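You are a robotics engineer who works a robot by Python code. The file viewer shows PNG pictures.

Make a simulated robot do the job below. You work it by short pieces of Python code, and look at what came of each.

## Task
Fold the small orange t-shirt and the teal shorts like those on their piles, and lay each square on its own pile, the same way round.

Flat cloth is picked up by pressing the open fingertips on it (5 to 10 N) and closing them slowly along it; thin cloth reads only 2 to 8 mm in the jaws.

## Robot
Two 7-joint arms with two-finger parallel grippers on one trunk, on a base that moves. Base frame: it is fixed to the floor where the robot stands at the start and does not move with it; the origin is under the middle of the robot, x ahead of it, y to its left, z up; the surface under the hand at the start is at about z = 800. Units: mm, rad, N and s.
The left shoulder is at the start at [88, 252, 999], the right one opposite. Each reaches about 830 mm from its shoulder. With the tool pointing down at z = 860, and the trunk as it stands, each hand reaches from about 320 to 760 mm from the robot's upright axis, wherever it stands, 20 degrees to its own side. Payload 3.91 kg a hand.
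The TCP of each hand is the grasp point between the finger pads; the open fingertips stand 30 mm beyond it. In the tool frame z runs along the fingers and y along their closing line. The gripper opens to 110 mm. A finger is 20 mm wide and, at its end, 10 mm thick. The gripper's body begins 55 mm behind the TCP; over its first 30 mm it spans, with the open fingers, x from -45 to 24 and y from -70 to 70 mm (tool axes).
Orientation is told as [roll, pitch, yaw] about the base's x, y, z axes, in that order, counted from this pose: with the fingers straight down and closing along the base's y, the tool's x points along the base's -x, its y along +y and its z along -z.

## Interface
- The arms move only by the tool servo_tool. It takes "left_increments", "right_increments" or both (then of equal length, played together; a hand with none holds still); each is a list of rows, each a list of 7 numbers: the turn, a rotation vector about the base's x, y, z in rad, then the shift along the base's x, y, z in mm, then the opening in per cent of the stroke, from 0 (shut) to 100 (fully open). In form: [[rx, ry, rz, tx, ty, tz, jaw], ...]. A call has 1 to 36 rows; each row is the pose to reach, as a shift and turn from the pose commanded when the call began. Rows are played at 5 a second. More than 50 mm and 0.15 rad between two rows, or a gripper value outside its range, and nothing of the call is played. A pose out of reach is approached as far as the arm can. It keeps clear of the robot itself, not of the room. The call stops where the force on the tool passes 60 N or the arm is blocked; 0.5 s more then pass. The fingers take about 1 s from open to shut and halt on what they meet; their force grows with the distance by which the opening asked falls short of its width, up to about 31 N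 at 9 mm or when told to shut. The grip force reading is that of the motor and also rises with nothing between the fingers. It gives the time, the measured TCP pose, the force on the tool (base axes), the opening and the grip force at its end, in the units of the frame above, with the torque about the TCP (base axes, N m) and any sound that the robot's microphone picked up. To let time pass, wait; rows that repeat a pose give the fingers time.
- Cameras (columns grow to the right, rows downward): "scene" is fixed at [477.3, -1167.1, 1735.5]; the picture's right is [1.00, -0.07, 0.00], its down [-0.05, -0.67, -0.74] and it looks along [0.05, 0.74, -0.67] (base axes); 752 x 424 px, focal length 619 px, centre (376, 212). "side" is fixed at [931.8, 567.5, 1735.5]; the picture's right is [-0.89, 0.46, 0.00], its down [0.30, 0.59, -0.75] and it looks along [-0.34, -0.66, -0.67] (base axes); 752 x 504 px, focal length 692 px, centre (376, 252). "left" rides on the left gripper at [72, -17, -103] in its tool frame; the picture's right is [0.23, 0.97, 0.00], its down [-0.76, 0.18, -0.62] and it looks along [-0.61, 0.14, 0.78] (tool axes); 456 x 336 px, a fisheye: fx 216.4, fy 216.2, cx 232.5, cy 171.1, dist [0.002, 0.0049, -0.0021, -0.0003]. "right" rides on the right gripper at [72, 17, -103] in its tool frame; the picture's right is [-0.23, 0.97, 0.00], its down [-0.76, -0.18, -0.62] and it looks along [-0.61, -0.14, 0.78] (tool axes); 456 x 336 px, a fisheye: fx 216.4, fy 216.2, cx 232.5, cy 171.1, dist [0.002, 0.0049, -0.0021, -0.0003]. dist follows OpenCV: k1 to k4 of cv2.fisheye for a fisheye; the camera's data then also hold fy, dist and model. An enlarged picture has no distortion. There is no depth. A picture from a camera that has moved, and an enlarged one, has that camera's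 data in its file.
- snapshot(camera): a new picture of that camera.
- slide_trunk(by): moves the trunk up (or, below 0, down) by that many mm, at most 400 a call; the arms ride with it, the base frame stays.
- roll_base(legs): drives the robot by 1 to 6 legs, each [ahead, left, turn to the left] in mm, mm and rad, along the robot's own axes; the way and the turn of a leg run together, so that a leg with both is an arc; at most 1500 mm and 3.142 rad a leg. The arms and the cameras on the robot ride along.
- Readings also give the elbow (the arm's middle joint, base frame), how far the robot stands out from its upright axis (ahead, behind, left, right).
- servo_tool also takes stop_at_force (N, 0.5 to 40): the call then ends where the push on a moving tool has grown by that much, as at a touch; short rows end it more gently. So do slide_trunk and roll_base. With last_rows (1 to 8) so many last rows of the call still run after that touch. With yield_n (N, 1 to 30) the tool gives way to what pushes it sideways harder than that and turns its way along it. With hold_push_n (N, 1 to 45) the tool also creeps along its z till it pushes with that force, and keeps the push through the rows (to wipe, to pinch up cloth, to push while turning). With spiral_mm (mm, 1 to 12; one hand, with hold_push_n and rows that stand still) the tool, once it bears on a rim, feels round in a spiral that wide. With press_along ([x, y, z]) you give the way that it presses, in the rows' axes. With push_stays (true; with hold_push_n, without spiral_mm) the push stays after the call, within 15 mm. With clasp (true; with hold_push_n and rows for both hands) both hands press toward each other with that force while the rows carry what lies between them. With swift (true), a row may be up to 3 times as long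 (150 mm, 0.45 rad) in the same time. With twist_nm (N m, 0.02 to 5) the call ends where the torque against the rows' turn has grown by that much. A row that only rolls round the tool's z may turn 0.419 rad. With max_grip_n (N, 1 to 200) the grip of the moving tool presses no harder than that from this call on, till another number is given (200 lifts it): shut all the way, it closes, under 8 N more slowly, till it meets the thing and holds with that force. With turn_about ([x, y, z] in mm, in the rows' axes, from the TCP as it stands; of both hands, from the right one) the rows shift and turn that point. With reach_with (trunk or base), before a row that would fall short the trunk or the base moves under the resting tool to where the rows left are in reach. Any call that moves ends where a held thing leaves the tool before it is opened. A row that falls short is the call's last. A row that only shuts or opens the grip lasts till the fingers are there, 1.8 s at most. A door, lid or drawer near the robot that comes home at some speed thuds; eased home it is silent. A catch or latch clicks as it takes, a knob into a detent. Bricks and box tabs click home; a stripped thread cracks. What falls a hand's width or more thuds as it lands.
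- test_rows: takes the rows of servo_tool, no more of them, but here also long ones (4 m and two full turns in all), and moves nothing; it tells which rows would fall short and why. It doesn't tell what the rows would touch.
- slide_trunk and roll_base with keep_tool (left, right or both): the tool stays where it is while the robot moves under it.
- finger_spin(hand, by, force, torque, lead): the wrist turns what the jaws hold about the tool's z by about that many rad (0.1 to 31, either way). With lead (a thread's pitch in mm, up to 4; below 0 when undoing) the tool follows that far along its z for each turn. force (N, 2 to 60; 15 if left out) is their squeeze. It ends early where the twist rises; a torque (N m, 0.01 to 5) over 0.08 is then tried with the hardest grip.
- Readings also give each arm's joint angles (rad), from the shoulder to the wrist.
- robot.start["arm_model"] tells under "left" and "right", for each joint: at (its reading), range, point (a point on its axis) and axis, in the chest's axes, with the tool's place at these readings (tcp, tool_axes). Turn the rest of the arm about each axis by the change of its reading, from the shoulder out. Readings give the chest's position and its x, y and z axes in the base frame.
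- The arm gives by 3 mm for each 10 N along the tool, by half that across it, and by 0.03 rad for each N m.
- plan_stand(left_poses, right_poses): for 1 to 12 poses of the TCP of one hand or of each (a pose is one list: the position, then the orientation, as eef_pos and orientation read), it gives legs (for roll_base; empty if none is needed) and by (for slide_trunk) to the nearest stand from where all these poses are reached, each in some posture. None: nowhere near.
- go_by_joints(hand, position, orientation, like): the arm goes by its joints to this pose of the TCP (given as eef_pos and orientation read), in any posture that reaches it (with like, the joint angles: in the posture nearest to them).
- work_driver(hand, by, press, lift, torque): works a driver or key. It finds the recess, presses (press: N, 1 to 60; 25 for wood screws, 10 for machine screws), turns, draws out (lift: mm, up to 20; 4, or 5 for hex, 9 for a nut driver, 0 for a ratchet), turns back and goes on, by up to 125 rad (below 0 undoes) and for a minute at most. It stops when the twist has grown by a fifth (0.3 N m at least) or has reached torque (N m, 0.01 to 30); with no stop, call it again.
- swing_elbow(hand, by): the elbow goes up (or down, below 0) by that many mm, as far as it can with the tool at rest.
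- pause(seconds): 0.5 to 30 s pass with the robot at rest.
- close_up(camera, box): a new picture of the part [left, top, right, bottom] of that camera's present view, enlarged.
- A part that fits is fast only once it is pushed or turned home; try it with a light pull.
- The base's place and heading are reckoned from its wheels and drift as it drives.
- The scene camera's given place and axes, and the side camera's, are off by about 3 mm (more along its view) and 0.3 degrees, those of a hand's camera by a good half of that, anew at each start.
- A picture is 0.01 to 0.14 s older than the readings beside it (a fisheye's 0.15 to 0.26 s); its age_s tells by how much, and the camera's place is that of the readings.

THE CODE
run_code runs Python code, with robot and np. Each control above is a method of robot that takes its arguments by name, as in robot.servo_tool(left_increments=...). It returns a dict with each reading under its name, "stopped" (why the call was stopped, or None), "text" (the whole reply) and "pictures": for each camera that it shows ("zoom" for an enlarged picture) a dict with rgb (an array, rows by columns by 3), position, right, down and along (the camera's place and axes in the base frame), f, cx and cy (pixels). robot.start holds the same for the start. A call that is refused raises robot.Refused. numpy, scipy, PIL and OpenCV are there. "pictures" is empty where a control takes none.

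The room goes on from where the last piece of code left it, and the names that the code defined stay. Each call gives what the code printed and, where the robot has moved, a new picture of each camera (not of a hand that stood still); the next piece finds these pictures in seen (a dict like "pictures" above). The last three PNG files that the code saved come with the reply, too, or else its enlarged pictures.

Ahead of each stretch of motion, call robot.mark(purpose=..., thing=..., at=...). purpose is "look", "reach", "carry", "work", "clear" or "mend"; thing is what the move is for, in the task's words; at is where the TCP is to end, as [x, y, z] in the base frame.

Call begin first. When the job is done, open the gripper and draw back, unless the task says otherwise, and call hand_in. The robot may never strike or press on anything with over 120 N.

Request:
begin()

```text
The code runs in /workdir/runs/start0.
time_s: 0.0
left_eef_pos: [557.8, 60.1, 1055.1]
left_orientation: [0.002, -0.005, 0.002]
left_ft_force: [0.0, 0.0, 0.0]
left_torque: [0.0, 0.0, 0.0]
left_gripper_width: 110.2
left_grip_force: 0.0
left_joint angles: [2.717, 0.222, -1.637, 1.192, 2.026, -1.798, 1.009]
left_elbow: [376.0, 295.9, 1162.1]
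right_eef_pos: [309.2, -197.8, 1139.9]
right_orientation: [0.002, 0.003, -0.002]
right_ft_force: [0.0, 0.0, 0.0]
right_torque: [0.0, 0.0, 0.0]
right_gripper_width: 110.2
right_grip_force: 0.0
right_joint angles: [2.939, 0.777, -1.279, 1.979, -0.674, 2.002, -1.641]
right_elbow: [271.1, -465.0, 1180.0]
trunk travel left (down, up): [-258.0, 256.0]
robot x, y, heading: [-3.3, 1.5, 0.002]
stands out: [610.0, 320.0, 360.0, 540.0]
chest position: [71.7, -0.0, 1010.6]
chest axes: [[0.8113, 0.0, -0.5847], [0.0, 1.0, 0.0], [0.5847, 0.0, 0.8113]]
at 0 s; pictures: scene, right, left, side
```

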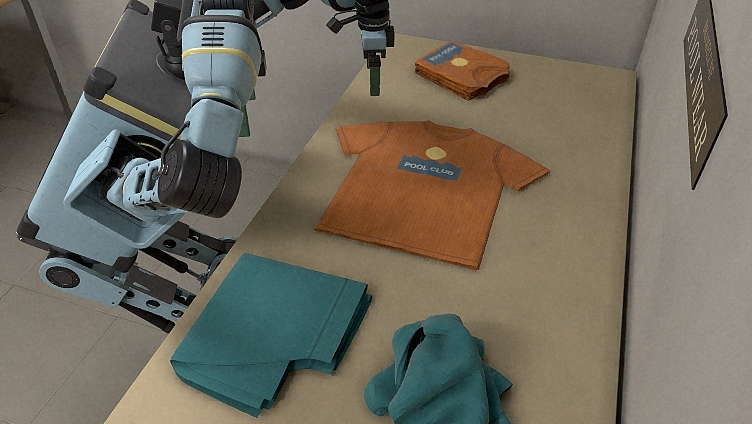

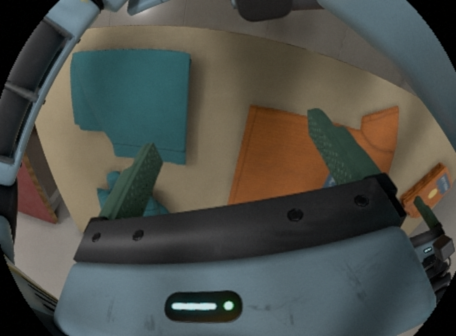

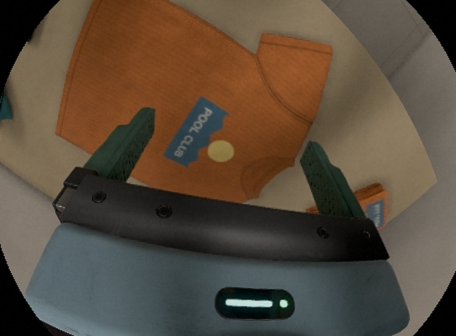

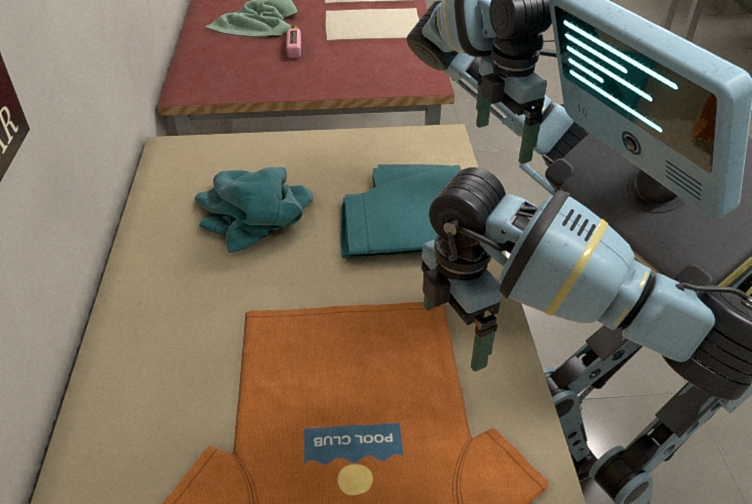

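```python
from PIL import Image
import json
print(robot.start.keys())
for k,v in robot.start['pictures'].items():
    print(k,{a:b for a,b in v.items() if a!='rgb'})
r=robot.close_up(camera='scene',box=[400,25,530,110]); Image.fromarray(r['pictures']['zoom']['rgb']).save('a.png'); zs=r['pictures']['zoom']
print({a:b for a,b in zs.items() if a!='rgb'}, zs['rgb'].shape)
r=robot.close_up(camera='scene',box=[150,235,390,424]); Image.fromarray(r['pictures']['zoom']['rgb']).save('b.png'); zp=r['pictures']['zoom']
r=robot.close_up(camera='scene',box=[340,295,540,424]); Image.fromarray(r['pictures']['zoom']['rgb']).save('c.png')
```

```text
dict_keys(['stopped', 'text', 'time_s', 'left_eef_pos', 'left_orientation', 'left_ft_force', 'left_torque', 'left_gripper_width', 'left_grip_force', 'left_joint angles', 'left_elbow', 'right_eef_pos', 'right_orientation', 'right_ft_force', 'right_torque', 'right_gripper_width', 'right_grip_force', 'right_joint angles', 'right_elbow', 'trunk travel left (down, up)', 'robot x, y, heading', 'stands out', 'chest position', 'chest axes', 'pictures', 'arm_model'])
scene {'position': array([  477.3, -1167.1,  1735.5]), 'right': array([ 0.9974, -0.0722,  0.    ]), 'down': array([-0.0484, -0.6685, -0.7422]), 'along': array([ 0.0536,  0.7402, -0.6702]), 'f': 619.1, 'cx': 376.0, 'cy': 212.0, 'age_s': 0.031}
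right {'position': array([ 237.3, -181.2, 1244.3]), 'right': array([ 2.286e-01,  9.736e-01, -6.000e-04]), 'down': array([ 0.7634, -0.1789,  0.6206]), 'along': array([ 0.6041, -0.1423, -0.7841]), 'f': 216.4, 'cx': 232.5, 'cy': 171.1, 'fy': 216.2, 'dist': array([ 0.002 ,  0.0049, -0.0021, -0.0003]), 'model': 'fisheye', 'age_s': 0.224}
left {'position': array([ 484.4,   42.7, 1158.5]), 'right': array([-2.305e-01,  9.731e-01, -9.000e-04]), 'down': array([0.7581, 0.1801, 0.6268]), 'along': array([ 0.6101,  0.1437, -0.7792]), 'f': 216.4, 'cx': 232.5, 'cy': 171.1, 'fy': 216.2, 'dist': array([ 0.002 ,  0.0049, -0.0021, -0.0003]), 'model': 'fisheye', 'age_s': 0.235}
side {'position': array([ 931.8,  567.5, 1735.5]), 'right': array([-0.8898,  0.4563,  0.    ]), 'down': array([ 0.3038,  0.5925, -0.7461]), 'along': array([-0.3405, -0.6639, -0.6658]), 'f': 692.4, 'cx': 376.0, 'cy': 252.0, 'age_s': 0.021}
{'position': array([  477.3, -1167.1,  1735.5]), 'right': array([ 0.9974, -0.0722,  0.    ]), 'down': array([-0.0484, -0.6685, -0.7422]), 'along': array([ 0.0536,  0.7402, -0.6702]), 'f': 3088.2, 'cx': -68.0, 'cy': 932.8, 'age_s': 0.031} (424, 752, 3)
at 0 s; pictures: a.png, b.png, c.png
```

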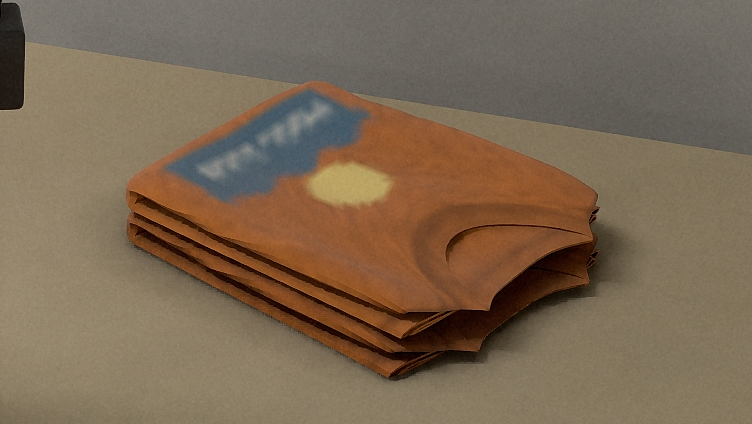

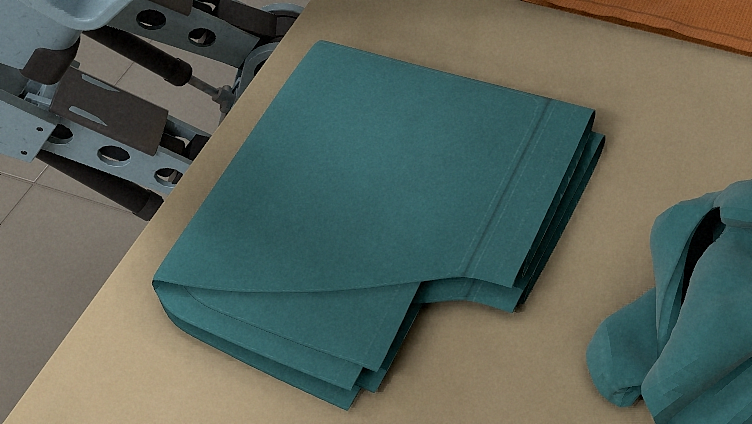

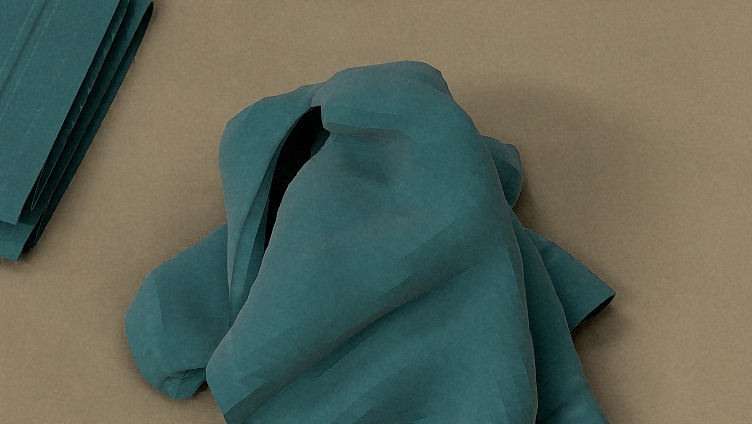

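```python
r=robot.close_up(camera='side',box=[170,140,340,270]); Image.fromarray(r['pictures']['zoom']['rgb']).save('a.png'); zc=r['pictures']['zoom']
r=robot.close_up(camera='side',box=[325,145,495,270]); Image.fromarray(r['pictures']['zoom']['rgb']).save('b.png'); zp2=r['pictures']['zoom']
r=robot.close_up(camera='scene',box=[300,105,570,280]); Image.fromarray(r['pictures']['zoom']['rgb']).save('c.png'); zt=r['pictures']['zoom']
```

```text
at 0 s; pictures: a.png, b.png, c.png
```

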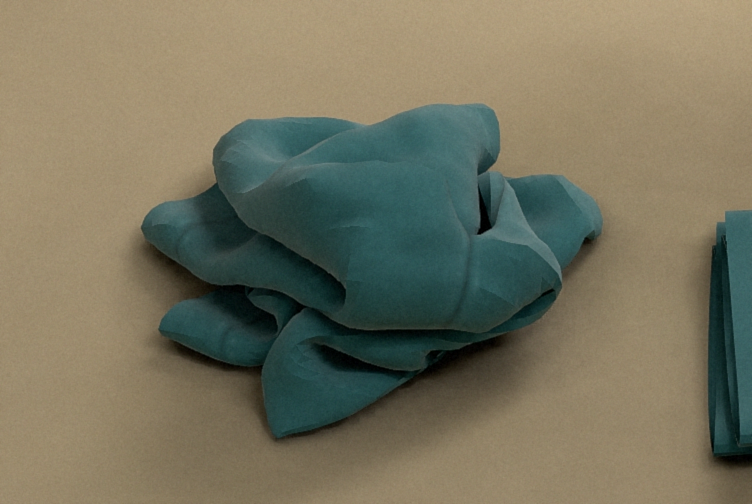

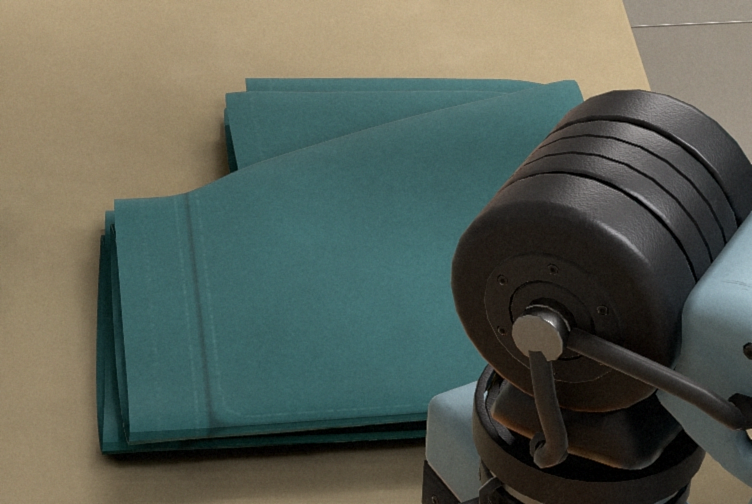

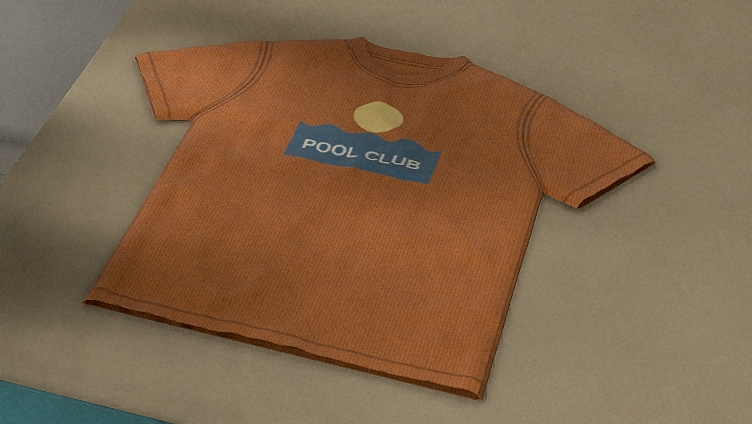

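```python
import cv2
from PIL import ImageDraw
def ray(c,u,v):
    if c.get('model')=='fisheye':
        K=np.array([[c['f'],0,c['cx']],[0,c['fy'],c['cy']],[0,0,1.]])
        p=cv2.fisheye.undistortPoints(np.array([[[u,v]]],float),K,np.array(c['dist'],float))[0,0]
        x,y=p
    else:
        x=(u-c['cx'])/c['f']; y=(v-c['cy'])/c.get('fy',c['f'])
    d=np.array(c['along'])+x*np.array(c['right'])+y*np.array(c['down'])
    return np.array(c['position'],float),d/np.linalg.norm(d)
def onz(c,u,v,z=800):
    o,d=ray(c,u,v); return o+d*(z-o[2])/d[2]
def tri(*obs):
    A=np.zeros((3,3));b=np.zeros(3);L=[]
    for c,u,v in obs:
        o,d=ray(c,u,v);M=np.eye(3)-np.outer(d,d);A+=M;b+=M@o;L.append((o,M))
    p=np.linalg.solve(A,b); return p,[round(float(np.linalg.norm(M@(p-o))),1) for o,M in L]
def proj(c,P):
    P=np.asarray(P,float)-np.array(c['position'])
    x=P@np.array(c['right']);y=P@np.array(c['down']);z=P@np.array(c['along'])
    if c.get('model')=='fisheye':
        r=np.hypot(x,y)+1e-9;th=np.arctan2(r,z);k=c['dist']
        td=th*(1+k[0]*th**2+k[1]*th**4+k[2]*th**6+k[3]*th**8)
        return np.stack([c['f']*td*x/r+c['cx'],c['fy']*td*y/r+c['cy']],-1)
    z=np.where(z>1,z,np.nan)
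    return np.stack([c['f']*x/z+c['cx'],c.get('fy',c['f'])*y/z+c['cy']],-1)
def ortho(c,xr,yr,z=800,s=1.0,grid=50,name=None,pts=None):
    # picture: up = +x, left = +y
    H=int((xr[1]-xr[0])*s);W=int((yr[1]-yr[0])*s)
    X=xr[1]-(np.arange(H)+.5)/s;Y=yr[1]-(np.arange(W)+.5)/s
    P=np.stack([np.repeat(X[:,None],W,1),np.repeat(Y[None],H,0),np.full((H,W),z)],-1)
    uv=np.nan_to_num(proj(c,P),nan=-10).astype(np.float32)
    if c.get('model')!='fisheye': uv=uv-0.5
    im=cv2.remap(np.ascontiguousarray(c['rgb']),uv[...,0],uv[...,1],cv2.INTER_CUBIC)
    im=Image.fromarray(im)
    if grid:
        d=ImageDraw.Draw(im,'RGBA')
        for x in range(int(np.ceil(xr[0]/grid)*grid),int(xr[1])+1,grid):
            r=(xr[1]-x)*s;d.line([(0,r),(W,r)],fill=(255,255,255,60));d.text((2,r+1),str(x),fill=(255,255,0,255))
        for y in range(int(np.ceil(yr[0]/grid)*grid),int(yr[1])+1,grid):
            r=(yr[1]-y)*s;d.line([(r,0),(r,H)],fill=(255,255,255,60));d.text((r+2,2),str(y),fill=(255,255,0,255))
        for p in (pts or []):
            a=(yr[1]-p[1])*s;b=(xr[1]-p[0])*s;d.ellipse([a-3,b-3,a+3,b+3],outline=(255,0,0,255))
    if name: im.save(name)
    return im
S=robot.start['pictures']
print(tri((S['scene'],479,269),(S['side'],246,311.5)))
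print(tri((S['scene'],550,172),(S['side'],0,0)) if 0 else '')
print(tri((S['scene'],436,153),(S['side'],355.5,479),(S['left'],220.5,151.5)))
print(tri((S['scene'],336,126),(S['side'],548,486),(S['left'],332,46)))
print(tri((zp,594,110),(zp2,129,432)))
print(tri((zp,519,288),(zp2,114,199)))
ortho(S['scene'],(200,1150),(-850,750),s=0.9,grid=100,name='a.png')
ortho(S['side'],(200,1150),(-850,750),s=0.9,grid=100,name='b.png')
ortho(S['left'],(200,1150),(-850,750),s=0.9,grid=100,name='c.png')
```

```text
(array([ 746.16721878, -325.32684784,  803.55129159]), [2.6, 2.6])

(array([716.12830243,  73.00066563, 805.1713236 ]), [2.8, 3.6, 2.0])
(array([467.74135969, 209.75281657, 802.4874463 ]), [2.9, 2.8, 2.6])
(array([ 515.85801361, -366.34398812,  823.41858751]), [2.3, 2.3])
(array([ 444.2831933 , -541.74603143,  822.77212613]), [5.1, 5.1])
at 0 s; pictures: a.png, b.png, c.png
```

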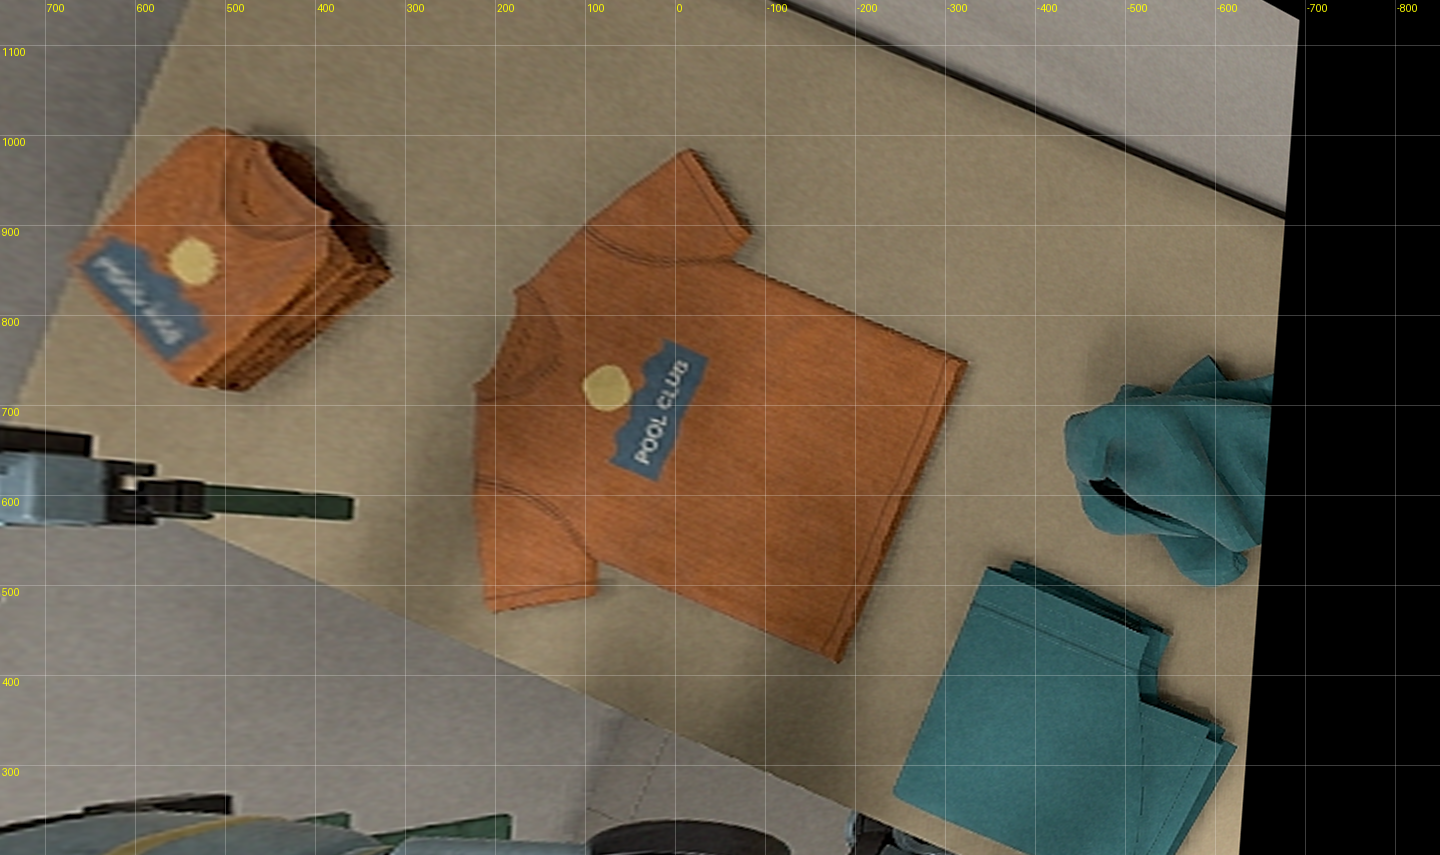

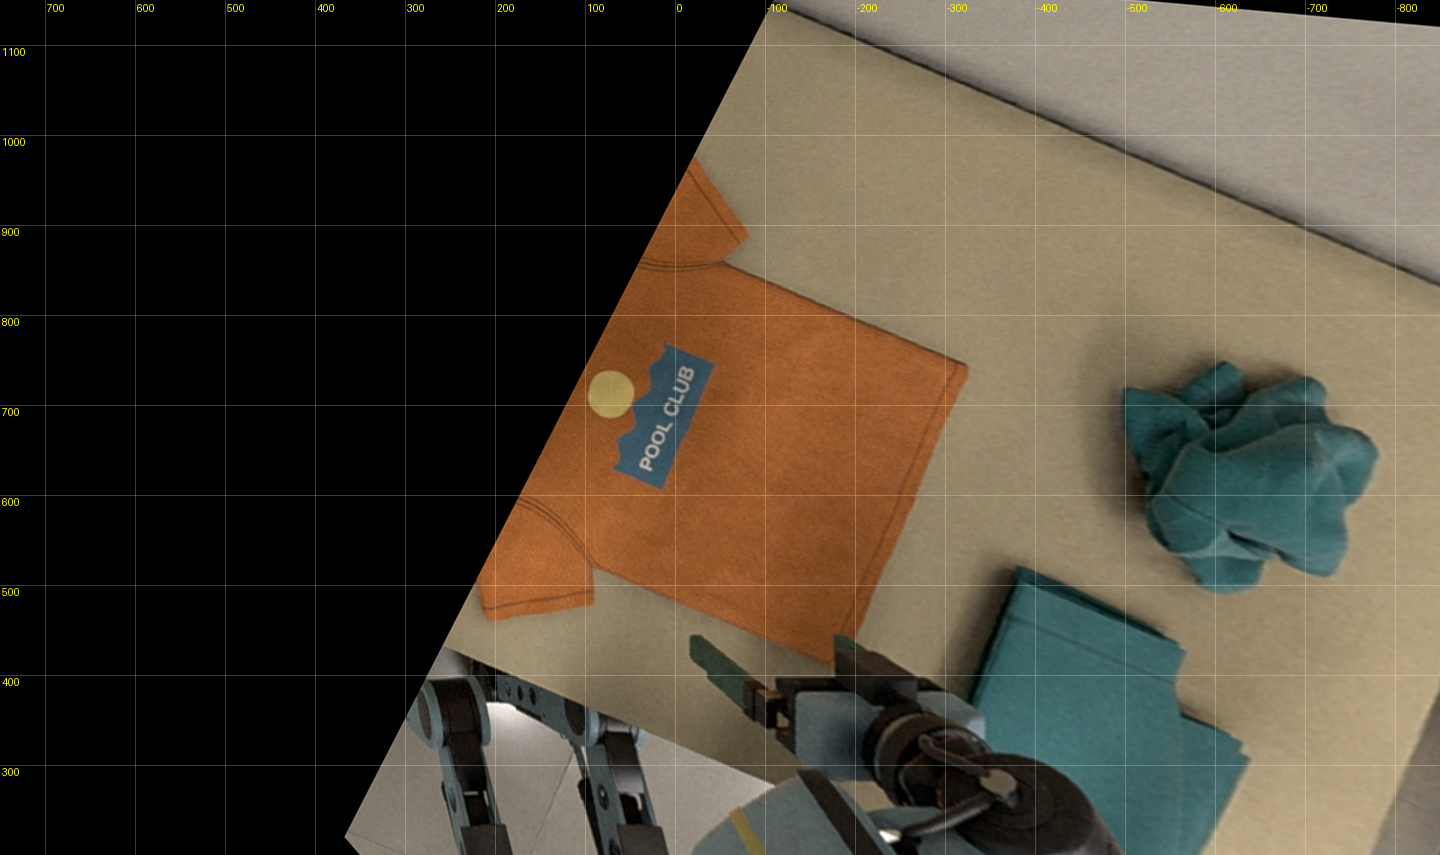

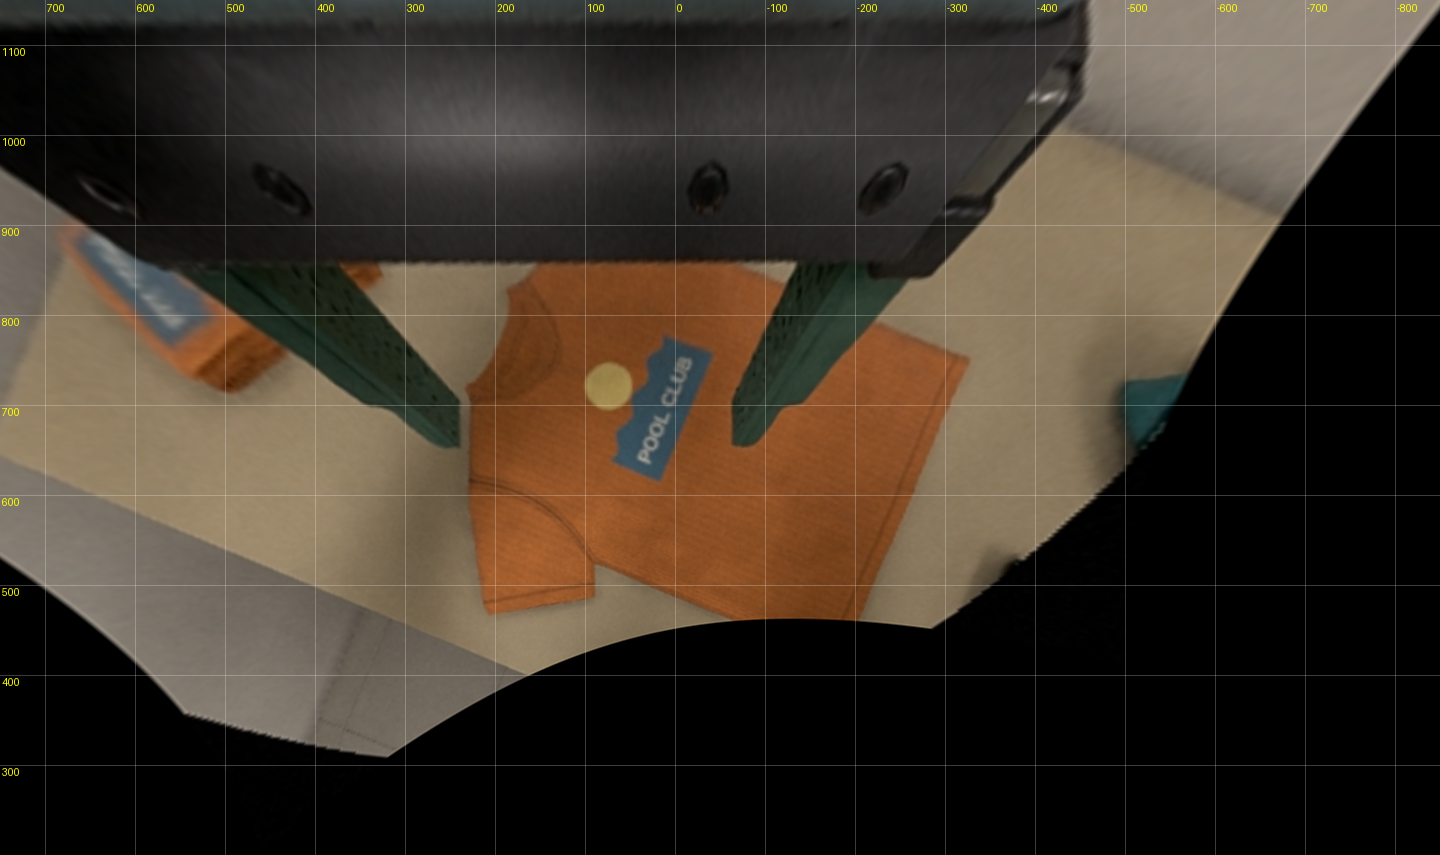

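```python
TH=-np.radians(23.0)
U=np.array([np.cos(TH),np.sin(TH),0]);V=np.array([-np.sin(TH),np.cos(TH),0]);Z=np.array([0,0,1.])
def B(u,v,z): return u*U+v*V+z*Z
def T(p): p=np.asarray(p,float); return np.array([p@U,p@V,p[2]])
def orthoT(c,ur,vr,z=800,s=1.0,grid=50,name=None,pts=None,gain=1.0,lines=None):
    H=int((ur[1]-ur[0])*s);W=int((vr[1]-vr[0])*s)
    X=ur[1]-(np.arange(H)+.5)/s;Y=vr[1]-(np.arange(W)+.5)/s
    P=X[:,None,None]*U+Y[None,:,None]*V+z*Z
    uv=np.nan_to_num(proj(c,P),nan=-10).astype(np.float32)-0.5
    im=cv2.remap(np.ascontiguousarray(c['rgb']),uv[...,0],uv[...,1],cv2.INTER_CUBIC)
    im=Image.fromarray(np.clip(im.astype(float)*gain,0,255).astype(np.uint8))
    d=ImageDraw.Draw(im,'RGBA')
    if grid:
        for x in range(int(np.ceil(ur[0]/grid)*grid),int(ur[1])+1,grid):
            r=(ur[1]-x)*s;d.line([(0,r),(W,r)],fill=(255,255,255,45));d.text((2,r+1),str(x),fill=(255,255,0,255))
        for y in range(int(np.ceil(vr[0]/grid)*grid),int(vr[1])+1,grid):
            r=(vr[1]-y)*s;d.line([(r,0),(r,H)],fill=(255,255,255,45));d.text((r+2,2),str(y),fill=(255,255,0,255))
    for p in (pts if pts is not None else []):
        a=(vr[1]-p[1])*s;b=(ur[1]-p[0])*s;d.ellipse([a-3,b-3,a+3,b+3],outline=(255,0,0,255))
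    for l in (lines or []):
        d.line([((vr[1]-p[1])*s,(ur[1]-p[0])*s) for p in l],fill=(255,0,0,200))
    if name: im.save(name)
    return im
def cat(ims,name,vert=False):
    ims=[Image.fromarray(i) if isinstance(i,np.ndarray) else i for i in ims]
    if vert:
        o=Image.new('RGB',(max(i.width for i in ims),sum(i.height for i in ims)));y=0
        for i in ims:o.paste(i,(0,y));y+=i.height
    else:
        o=Image.new('RGB',(sum(i.width for i in ims),max(i.height for i in ims)));x=0
        for i in ims:o.paste(i,(x,0));x+=i.width
    o.save(name)
zr=robot.close_up(camera='right',box=[50,30,220,190])['pictures']['zoom']
cat([orthoT(zp,(280,680),(-480,-80),z=820,s=1.6,gain=1.4),orthoT(zr,(280,680),(-480,-80),z=820,s=1.6,gain=1.6)],'a.png')
zl=robot.close_up(camera='left',box=[300,165,410,245])['pictures']['zoom']
cat([orthoT(zs,(400,800),(560,960),z=835,s=1.6,gain=1.4),orthoT(zs,(400,800),(560,960),z=800,s=1.6,gain=1.4)],'b.png')
orthoT(zt,(300,980),(-60,540),z=803,s=1.5,name='c.png',gain=1.3)
```

```text
at 0 s; pictures: a.png, b.png, c.png
```

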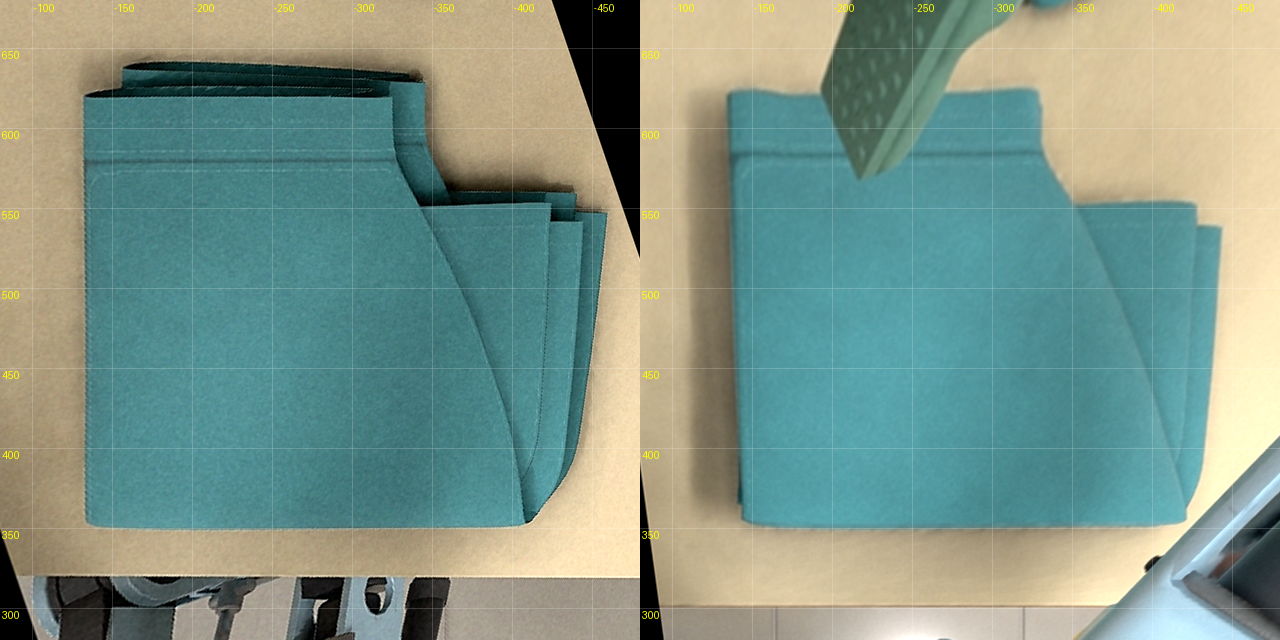

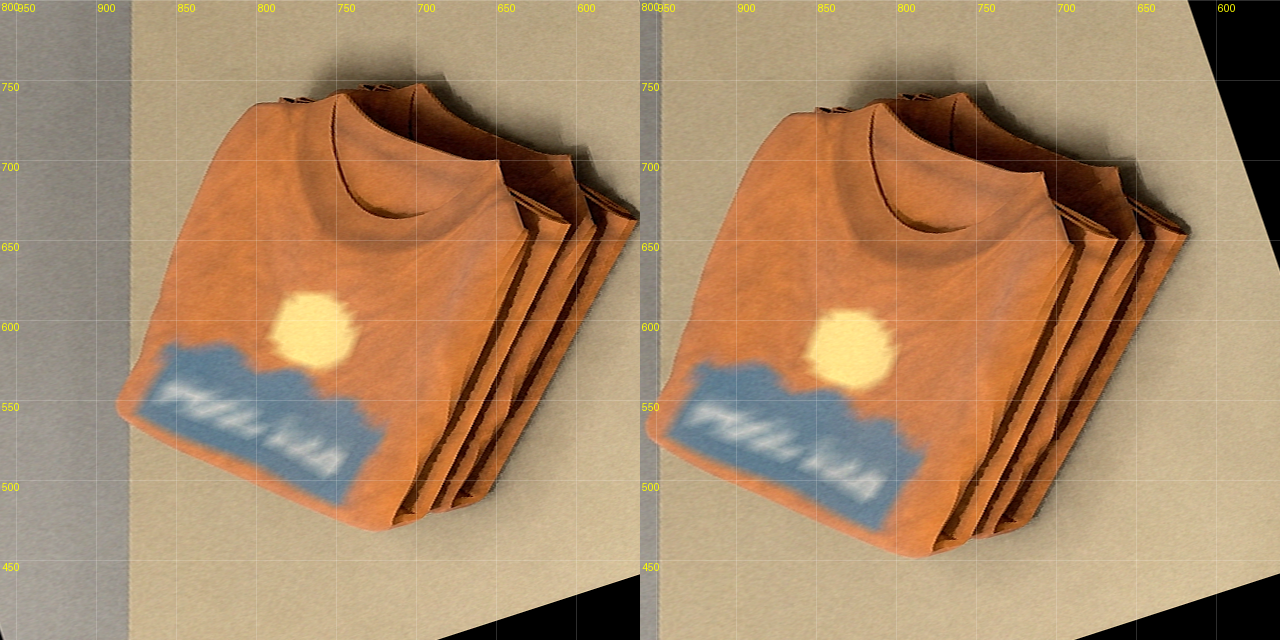

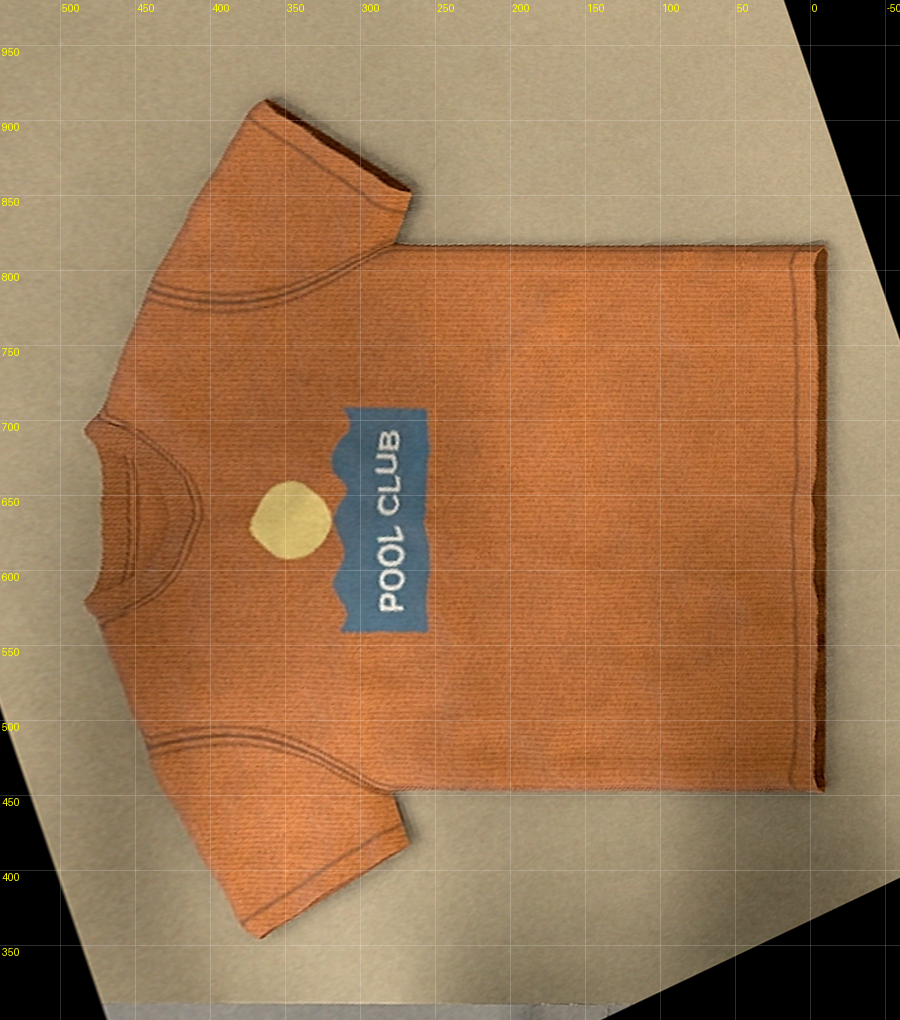

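```python
import time
print(json.dumps(robot.start['arm_model'],default=lambda o:np.asarray(o).tolist()))
print([m for m in dir(robot) if not m.startswith('_')])
def P(u,v,z,yaw=0,pitch=0,roll=0): return [float(x) for x in B(u,v,z)]+[roll,pitch,float(TH+yaw)]
r=robot.plan_stand(left_poses=[P(780,425,830),P(780,425,1300)],right_poses=[P(490,425,830),P(490,425,1300)]);print(r['text'])
r=robot.plan_stand(left_poses=[P(900,360,830),P(500,360,830)],right_poses=[P(815,0,830),P(450,0,830)]);print(r['text'])
r=robot.plan_stand(left_poses=[P(1000,360,830)]);print(r['text'])
cat([robot.close_up(camera='scene',box=[0,0,420,424])['pictures']['zoom']['rgb']],'a.png')
cat([robot.close_up(camera='side',box=[400,0,752,504])['pictures']['zoom']['rgb']],'b.png')
cat([zl['rgb'],robot.close_up(camera='right',box=[385,145,456,225])['pictures']['zoom']['rgb']],'c.png')
```

```text
{"left": {"at": [2.71695, 0.22096, -1.63747, 1.19276, 2.02598, -1.79821, 1.00932], "range": [[-1.15192, 2.96706], [-0.40143, 2.56563], [-2.56563, 2.56563], [0.03491, 2.51327], [-2.86234, 2.86234], [-2.00713, 2.00713], [-3.00197, 3.00197]], "point": [[20.0, 182.0, 0.0], [20.0, 252.0, 0.0], [60.1, 273.9, 88.8], [158.3, 295.7, 301.0], [196.2, 231.7, 371.9], [256.5, 59.6, 473.8], [288.9, 59.6, 429.3]], "axis": [[0.0, -1.0, 0.0], [-0.9112, 0.0, 0.412], [-0.402, -0.2192, -0.889], [0.9031, 0.0651, -0.4244], [-0.2886, 0.8238, -0.4878], [-0.6826, -0.5343, -0.4985], [-0.589, -0.0016, 0.8081]], "slides": [false, false, false, false, false, false, false], "tcp": [368.4, 59.8, 320.2], "tool_axes": [[-0.8081, -0.0022, -0.589], [-0.0027, 1.0, 0.0], [0.589, 0.0016, -0.8081]]}, "right": {"at": [2.94001, 0.7772, -1.28002, 1.97973, -0.67282, 2.00189, -1.64026], "range": [[-1.15192, 2.96706], [-0.40143, 2.56563], [-2.56563, 2.56563],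 [0.03491, 2.51327], [-2.86234, 2.86234], [-2.00713, 2.00713], [-3.00197, 3.00197]], "point": [[20.0, -182.0, 0.0], [20.0, -252.0, 0.0], [34.3, -322.0, 69.7], [63.1, -464.9, 253.9], [46.5, -387.0, 318.9], [6.6, -197.9, 398.1], [38.6, -197.8, 353.3]], "axis": [[0.0, -1.0, 0.0], [0.9797, 0.0, -0.2003], [0.1428, -0.7013, 0.6984], [-0.9789, -0.2044, -0.0051], [-0.1911, 0.9055, 0.3789], [-0.8109, 0.0719, -0.5808], [0.5824, 0.0015, -0.8129]], "slides": [false, false, false, false, false, false, false], "tcp": [117.3, -197.6, 243.6], "tool_axes": [[-0.8129, 0.0026, -0.5824], [0.0012, 1.0, 0.0027], [0.5824, 0.0015, -0.8129]]}}
['Refused', 'start']
legs: [[375.0, 375.0, 0.0], [0.0, 0.0, -1.047]]
by: 200.0
legs: None
by: None
legs: None
by: None
at 0 s; pictures: scene, side, a.png, b.png, c.png
```

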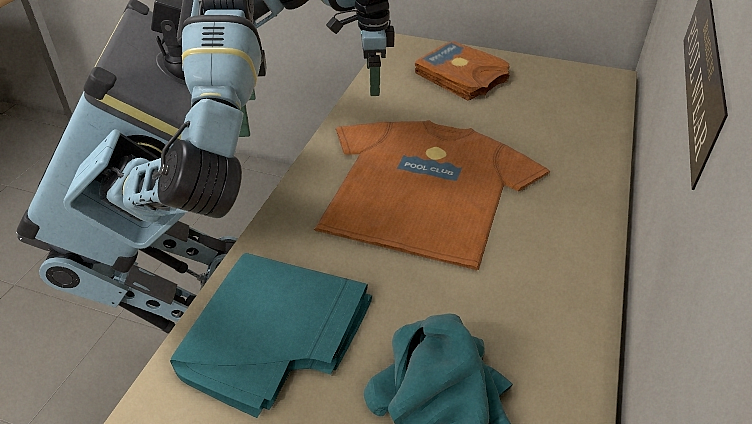

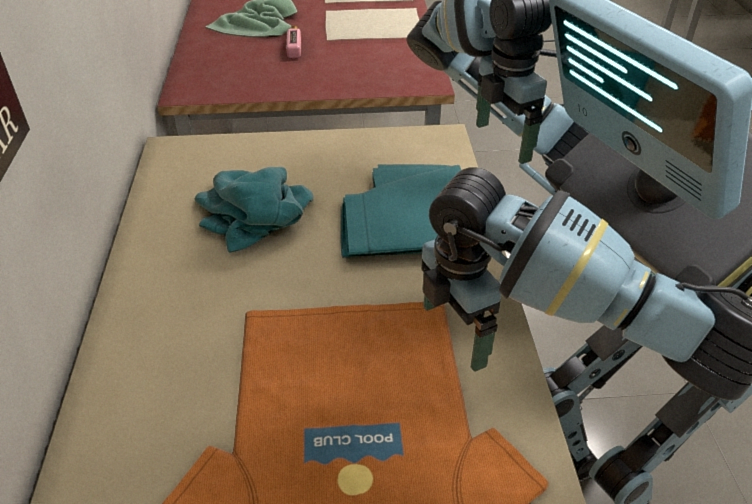

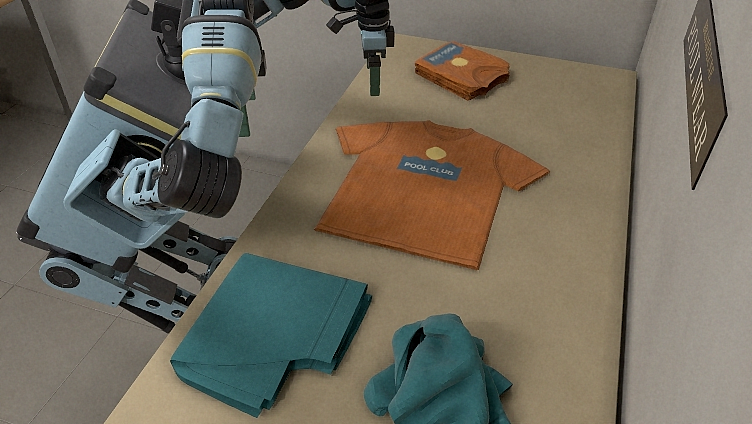

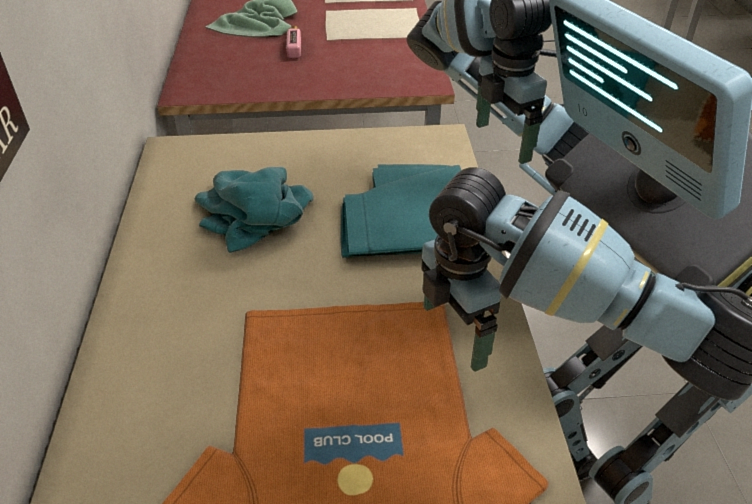

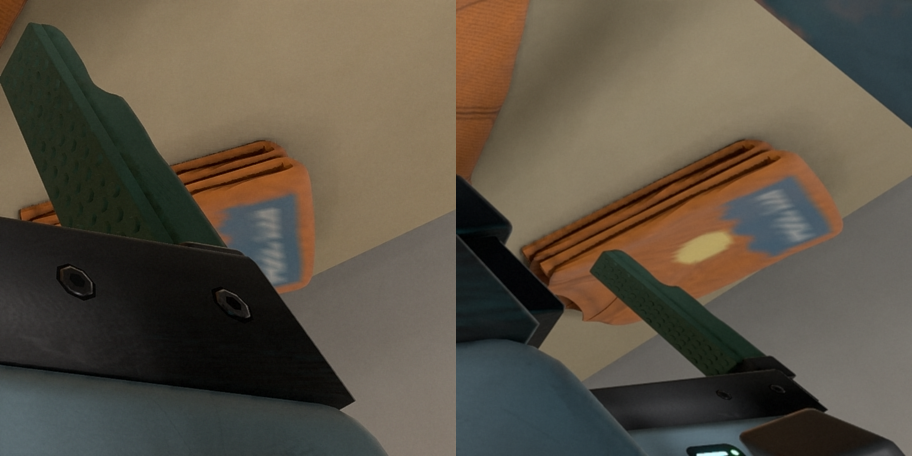

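```python
def stand_of(r,base=(-3.3,1.5,0.002)):
    if r['legs'] is None: return None
    x,y,h=base
    for a,l,t in r['legs']:
        x+=a*np.cos(h)-l*np.sin(h);y+=a*np.sin(h)+l*np.cos(h);h+=t
    return np.round(T([x,y,0])[:2]),round(np.degrees(h-TH)),r['by']
for u in (760,820,860,900,940,970):
    r=robot.plan_stand(left_poses=[P(u,450,830)],right_poses=[P(u,50,830)]);print(u,stand_of(r))
for u in (820,860,900,940,970):
    r=robot.plan_stand(left_poses=[P(u,300,830)]);print('L',u,stand_of(r))
from scipy.spatial.transform import Rotation as Ro
R0=np.diag([-1.,1,-1])
def ori2R(o): return Ro.from_euler('xyz',o).as_matrix()@R0
def R2ori(R): return Ro.from_matrix(R@R0.T).as_euler('xyz')
AM=robot.start['arm_model']
def rotm(a,t):
    x,y,z=a;K=np.array([[0,-z,y],[z,0,-x],[-y,x,0]]);return np.eye(3)+np.sin(t)*K+(1-np.cos(t))*K@K
AMn={h:dict(at=np.array(m['at']),rng=np.array(m['range']),pt=np.array(m['point']),ax=np.array(m['axis'])/np.linalg.norm(m['axis'],axis=1)[:,None],tcp=np.array(m['tcp']),R=Ro.from_matrix(np.array(m['tool_axes']).T).as_matrix()) for h,m in AM.items()}
def fk(h,q):
    m=AMn[h];R=np.eye(3);t=np.zeros(3);ps=[];axs=[]
    for i in range(7):
        ps.append(R@m['pt'][i]+t);axs.append(R@m['ax'][i])
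        Ri=rotm(m['ax'][i],q[i]-m['at'][i]);ti=m['pt'][i]-Ri@m['pt'][i]
        t=R@ti+t;R=R@Ri
    return R@m['tcp']+t,R@m['R'],np.array(ps),np.array(axs)
st=robot.start
C=np.array(st['chest axes']).T;c0=np.array(st['chest position'])
for h in('left','right'):
    p,R,ps,axs=fk(h,st[h+'_joint angles']);print(C@p+c0,R2ori(C@R),C@ps[3]+c0,C@ps[5]+c0)
print(robot.test_rows(left_increments=[[0,0,0,100,0,-100,100],[0,0,0,250,200,-225,100]])['text'])
```

```text
760 (array([243., 187.]), 8, 100.0)
820 (array([243., 187.]), 8, 100.0)
860 (array([243., 187.]), 8, 100.0)
900 None
940 None
970 None
L 820 (array([233.,  19.]), -7, 100.0)
L 860 (array([233.,  19.]), -7, 100.0)
L 900 (array([233.,  19.]), -37, 200.0)
L 940 (array([233.,  19.]), -37, 200.0)
L 970 (array([233.,  19.]), -37, 200.0)
[ 558.10436295   60.21330162 1055.31858033] [ 0.00011246 -0.00565548  0.00320966] [ 376.06892417  296.04353767 1162.24728233] [ 557.07318604   60.29168062 1245.36198059]
[ 309.61165595 -197.54261204 1139.75312561] [ 0.00228717  0.00218765 -0.00210193] [ 271.53777764 -464.85484386 1179.55533775] [ 310.01968749 -197.99354515 1329.82525519]
left hand would fall short: row 2 (row 2: the arm is stretched; short by 174.0 mm and 0.0 rad; no clear posture reaches the last pose from here; it does with the base 200.0 mm ahead and 0.0 to the left; with reach_with the robot looks for a place from which the rows are in reach)
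at 0 s; pictures: scene, side
```

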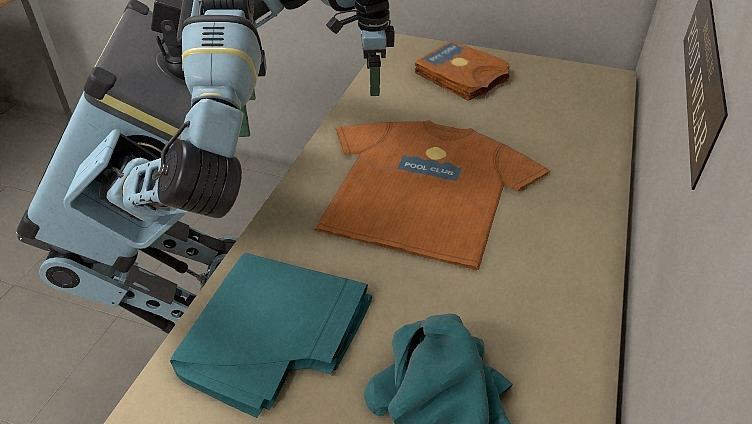

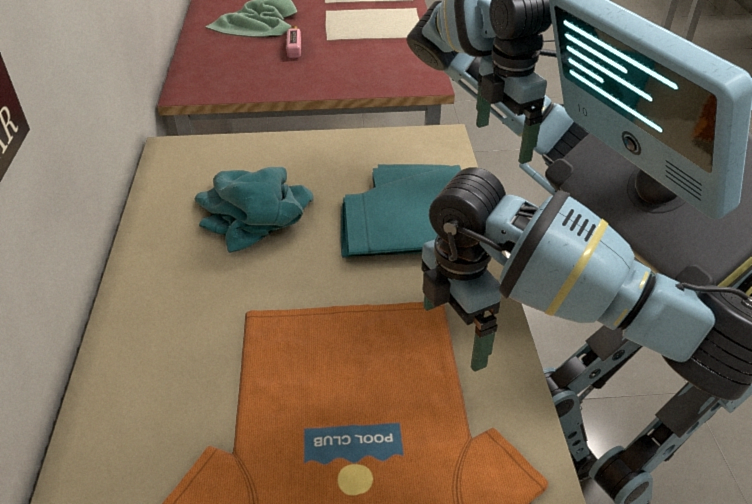

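```python
from scipy.spatial.transform import Slerp
from scipy.interpolate import PchipInterpolator, CubicSpline
rad=np.radians
def Rz(a): return Ro.from_rotvec([0,0,a]).as_matrix()
def dirv(a): return np.array([np.cos(rad(a)),np.sin(rad(a)),0])
def RT(yaw=0,tilt=0,tdir=0):
    # table-frame yaw (deg); fingers lean by tilt toward table direction tdir
    d=dirv(tdir);ax=np.cross([0,0,-1.],d)
    return Rz(TH)@Ro.from_rotvec(ax*rad(tilt)).as_matrix()@Rz(rad(yaw))@R0
def K(tip,yaw=0,tilt=0,tdir=0,jaw=None,R=None):
    # key pose from FINGERTIP place in table frame; jaw in mm
    if R is None: R=RT(yaw,tilt,tdir)
    return (B(*tip)-30*R[:,2],R,jaw)
st=robot.start
JAW={'left':110.,'right':110.}
def cur(h): return (np.array(st[h+'_eef_pos'],float),ori2R(st[h+'_orientation']),JAW[h])
def tipT(h): p,R,_=cur(h); return T(p+30*R[:,2])
def upd(r):
    global st
    st={**st,**{k:v for k,v in r.items() if k!='pictures'}}
    return r
def show(r=None):
    r=r or st
    print('t',r.get('time_s'),'stopped:',r.get('stopped'),'base',st['robot x, y, heading'])
    for h in('left','right'):
        print(' ',h,'tip',np.round(tipT(h),1),'F',st[h+'_ft_force'],'w',st[h+'_gripper_width'],'g',st[h+'_grip_force'],'q',np.round(st[h+'_joint angles'],2),'elb',np.round(T(st[h+'_elbow'])))
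def dense(keys,start,n=40,smooth=True):
    ks=[start]+list(keys);j=start[2];js=[]
    for k in ks:
        j=k[2] if k[2] is not None else j;js.append(j)
    t=np.arange(len(ks));tt=np.linspace(0,len(ks)-1,(len(ks)-1)*n+1)
    tips=np.array([k[0]+30*k[1][:,2] for k in ks])
    pp=PchipInterpolator(t,tips)(tt) if smooth and len(ks)>2 else np.stack([np.interp(tt,t,tips[:,i]) for i in range(3)],1)
    RR=Slerp(t,Ro.from_matrix([k[1] for k in ks]))(tt)
    pp=pp-30*RR.as_matrix()[:,:,2]
    return pp,RR,np.interp(tt,t,js)
def plan(L=None,R=None,step=40,rstep=0.12,ease=True,starts=None,smooth=True,minrows=1):
    D={h:dense(k,(starts or {}).get(h,cur(h)),smooth=smooth) for h,k in(('left',L),('right',R)) if k}
    cost=np.max([np.maximum(np.linalg.norm(np.diff(p,axis=0),axis=1)/step,(RR[1:]*RR[:-1].inv()).magnitude()/rstep) for p,RR,j in D.values()],0)+1e-6
    s=np.r_[0,np.cumsum(cost)];tot=s[-1]
    if ease and tot>2:
        n=int(np.ceil(tot+1.2));w=np.ones(n);w[0]=.5;w[-1]=.35
        if n>4:w[-2]=.8
        while tot/w.sum()>1.0: w=np.insert(w,1,1.)
        ss=np.cumsum(w)/w.sum()*tot
    else:
        n=max(minrows,int(np.ceil(tot)));ss=np.arange(1,n+1)/n*tot
    idx=np.interp(ss,s,np.arange(len(s)));out={}
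    for h,(p,RR,j) in D.items():
        i=np.arange(len(s));Rs=Slerp(i,RR)(np.clip(idx,0,len(s)-1)).as_matrix()
        out[h]=[(np.array([np.interp(x,i,p[:,k]) for k in range(3)]),Rs[m],float(np.interp(x,i,j))) for m,x in enumerate(idx)]
    return out
def torows(poses,start):
    return [[*map(float,Ro.from_matrix(R@start[1].T).as_rotvec()),*map(float,p-start[0]),float(np.clip(j/1.1,0,100))] for p,R,j in poses]
def restand(k,stand):
    # pose k as seen from stand (u,v,deg) -> same robot-relative pose at the present base
    x,y,h=st['robot x, y, heading'];b=B(stand[0],stand[1],0);M=Rz(h-(TH+rad(stand[2])))
    return (M@(k[0]-b)+np.array([x,y,0]),M@k[1],k[2])
def test(L=None,R=None,stand=None,pr=True):
    a={}
    for h,ks in(('left',L),('right',R)):
        if ks:
            ks=[restand(k,stand) if stand else k for k in ks]
            a[h+'_increments']=torows([(k[0],k[1],50) for k in ks],cur(h))
    t=robot.test_rows(**a)['text']
    if pr: print(stand,t[:600])
    return t
# head
def f(v):
    x,z,w=v;return np.r_[proj(S['side'],[x,w,z])-[725,215],proj(S['side'],[x,-w,z])-[560,62]]
from scipy.optimize import least_squares
o=least_squares(f,[250,1200,130]);print('head lower edge',o.x,o.fun)
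def flipkeys(al,c,half=165,H=1262):
    a=dirv(al);n=dirv(al+90);out={}
    for h,s in(('left',1),('right',-1)):
        g=np.array([634-s*half,405,0.]);C=np.array([c[0],c[1],0.]);rot=al-90
        hem=C+a*245+n*s*half;end=C-a*170+n*s*half
        out[h]=[K(g+[0,0,900],0),K(g+[0,0,803],0),K(g+[0,-20,1000],0,10,0),K((g+hem)/2+[0,0,H],rot/2,35,al/2),K(hem+[0,0,H],rot,40,al*.7),K(hem*.5+end*.5+[0,0,1020],rot,35,al),K(end+[0,0,815],rot,30,al)]
    return out
t0=time.time()
k=flipkeys(45,(620,250))
for sd in[(50,330,20),(100,300,20),(100,250,30),(100,330,0)]:
    test(k['left'],k['right'],sd)
print(time.time()-t0)
```

```text
head lower edge [ 250.17060768 1226.63209354  176.9597841 ] [  8.22678864 -12.04784994 -10.55524108  15.45778943]
(50, 330, 20) left hand would fall short: row 4, 5, 6, 7 (row 4: the arm would meet the robot's body; short by 48.0 mm and 0.105 rad; no clear posture reaches the last pose from here; it does with the base -71.0 mm ahead and -71.0 to the left and the trunk moved by 150.0; with reach_with the robot looks for a place from which the rows are in reach)
right hand would fall short: row 1, 2, 4, 5, 6 (row 1: the arm is stretched; short by 13.0 mm and 0.017 rad; another posture of the arm reaches the last pose; with reach_with the robot looks for a place from which the rows are in reach)
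(100, 300, 20) left hand would fall short: row 4, 5, 7 (row 4: the arm would meet the robot's body; short by 94.0 mm and 0.209 rad; no clear posture reaches the last pose from here; it does with the base -71.0 mm ahead and -71.0 to the left and the trunk moved by 150.0; with reach_with the robot looks for a place from which the rows are in reach)
right hand would fall short: row 1, 2, 3, 4, 5, 6 (row 1: the arm would meet the robot's body; short by 428.0 mm and 0.349 rad; another posture of the arm reaches the last pose; with reach_with the robot looks for a place from which the rows are in reach)
(100, 250, 30) left hand would fall short: row 5, 6, 7 (row 5: the arm would meet the robot's body; short by 101.0 mm and 0.367 rad; no clear posture reaches the last pose from here; it does with the base -100.0 mm ahead and 0.0 to the left and the trunk moved by 150.0; with reach_with the robot looks for a place from which the rows are in reach)
right hand would fall short: row 4, 5 (row 4: the arm is stretched; short by 44.0 mm and 0.105 rad; another posture of the arm reaches the last pose; with reach_with the robot looks for a place from which the rows are in reach)
(100, 330, 0) left hand would fall short: row 4, 5, 6, 7 (row 4: the arm would meet the robot's body; short by 165.0 mm and 0.367 rad; the last pose is in reach with the trunk moved by 200.0 mm; with reach_with the robot looks for a place from which the rows are in reach)
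right hand would fall short: row 1, 2, 3, 4, 5, 6, 7 (row 1: the arm would meet the robot's body; short by 513.0 mm and 0.0 rad; another posture of the arm reaches the last pose; with reach_with the robot looks for a place from which the rows are in reach)
3.8845901489257812
at 0 s; pictures: scene, side
```

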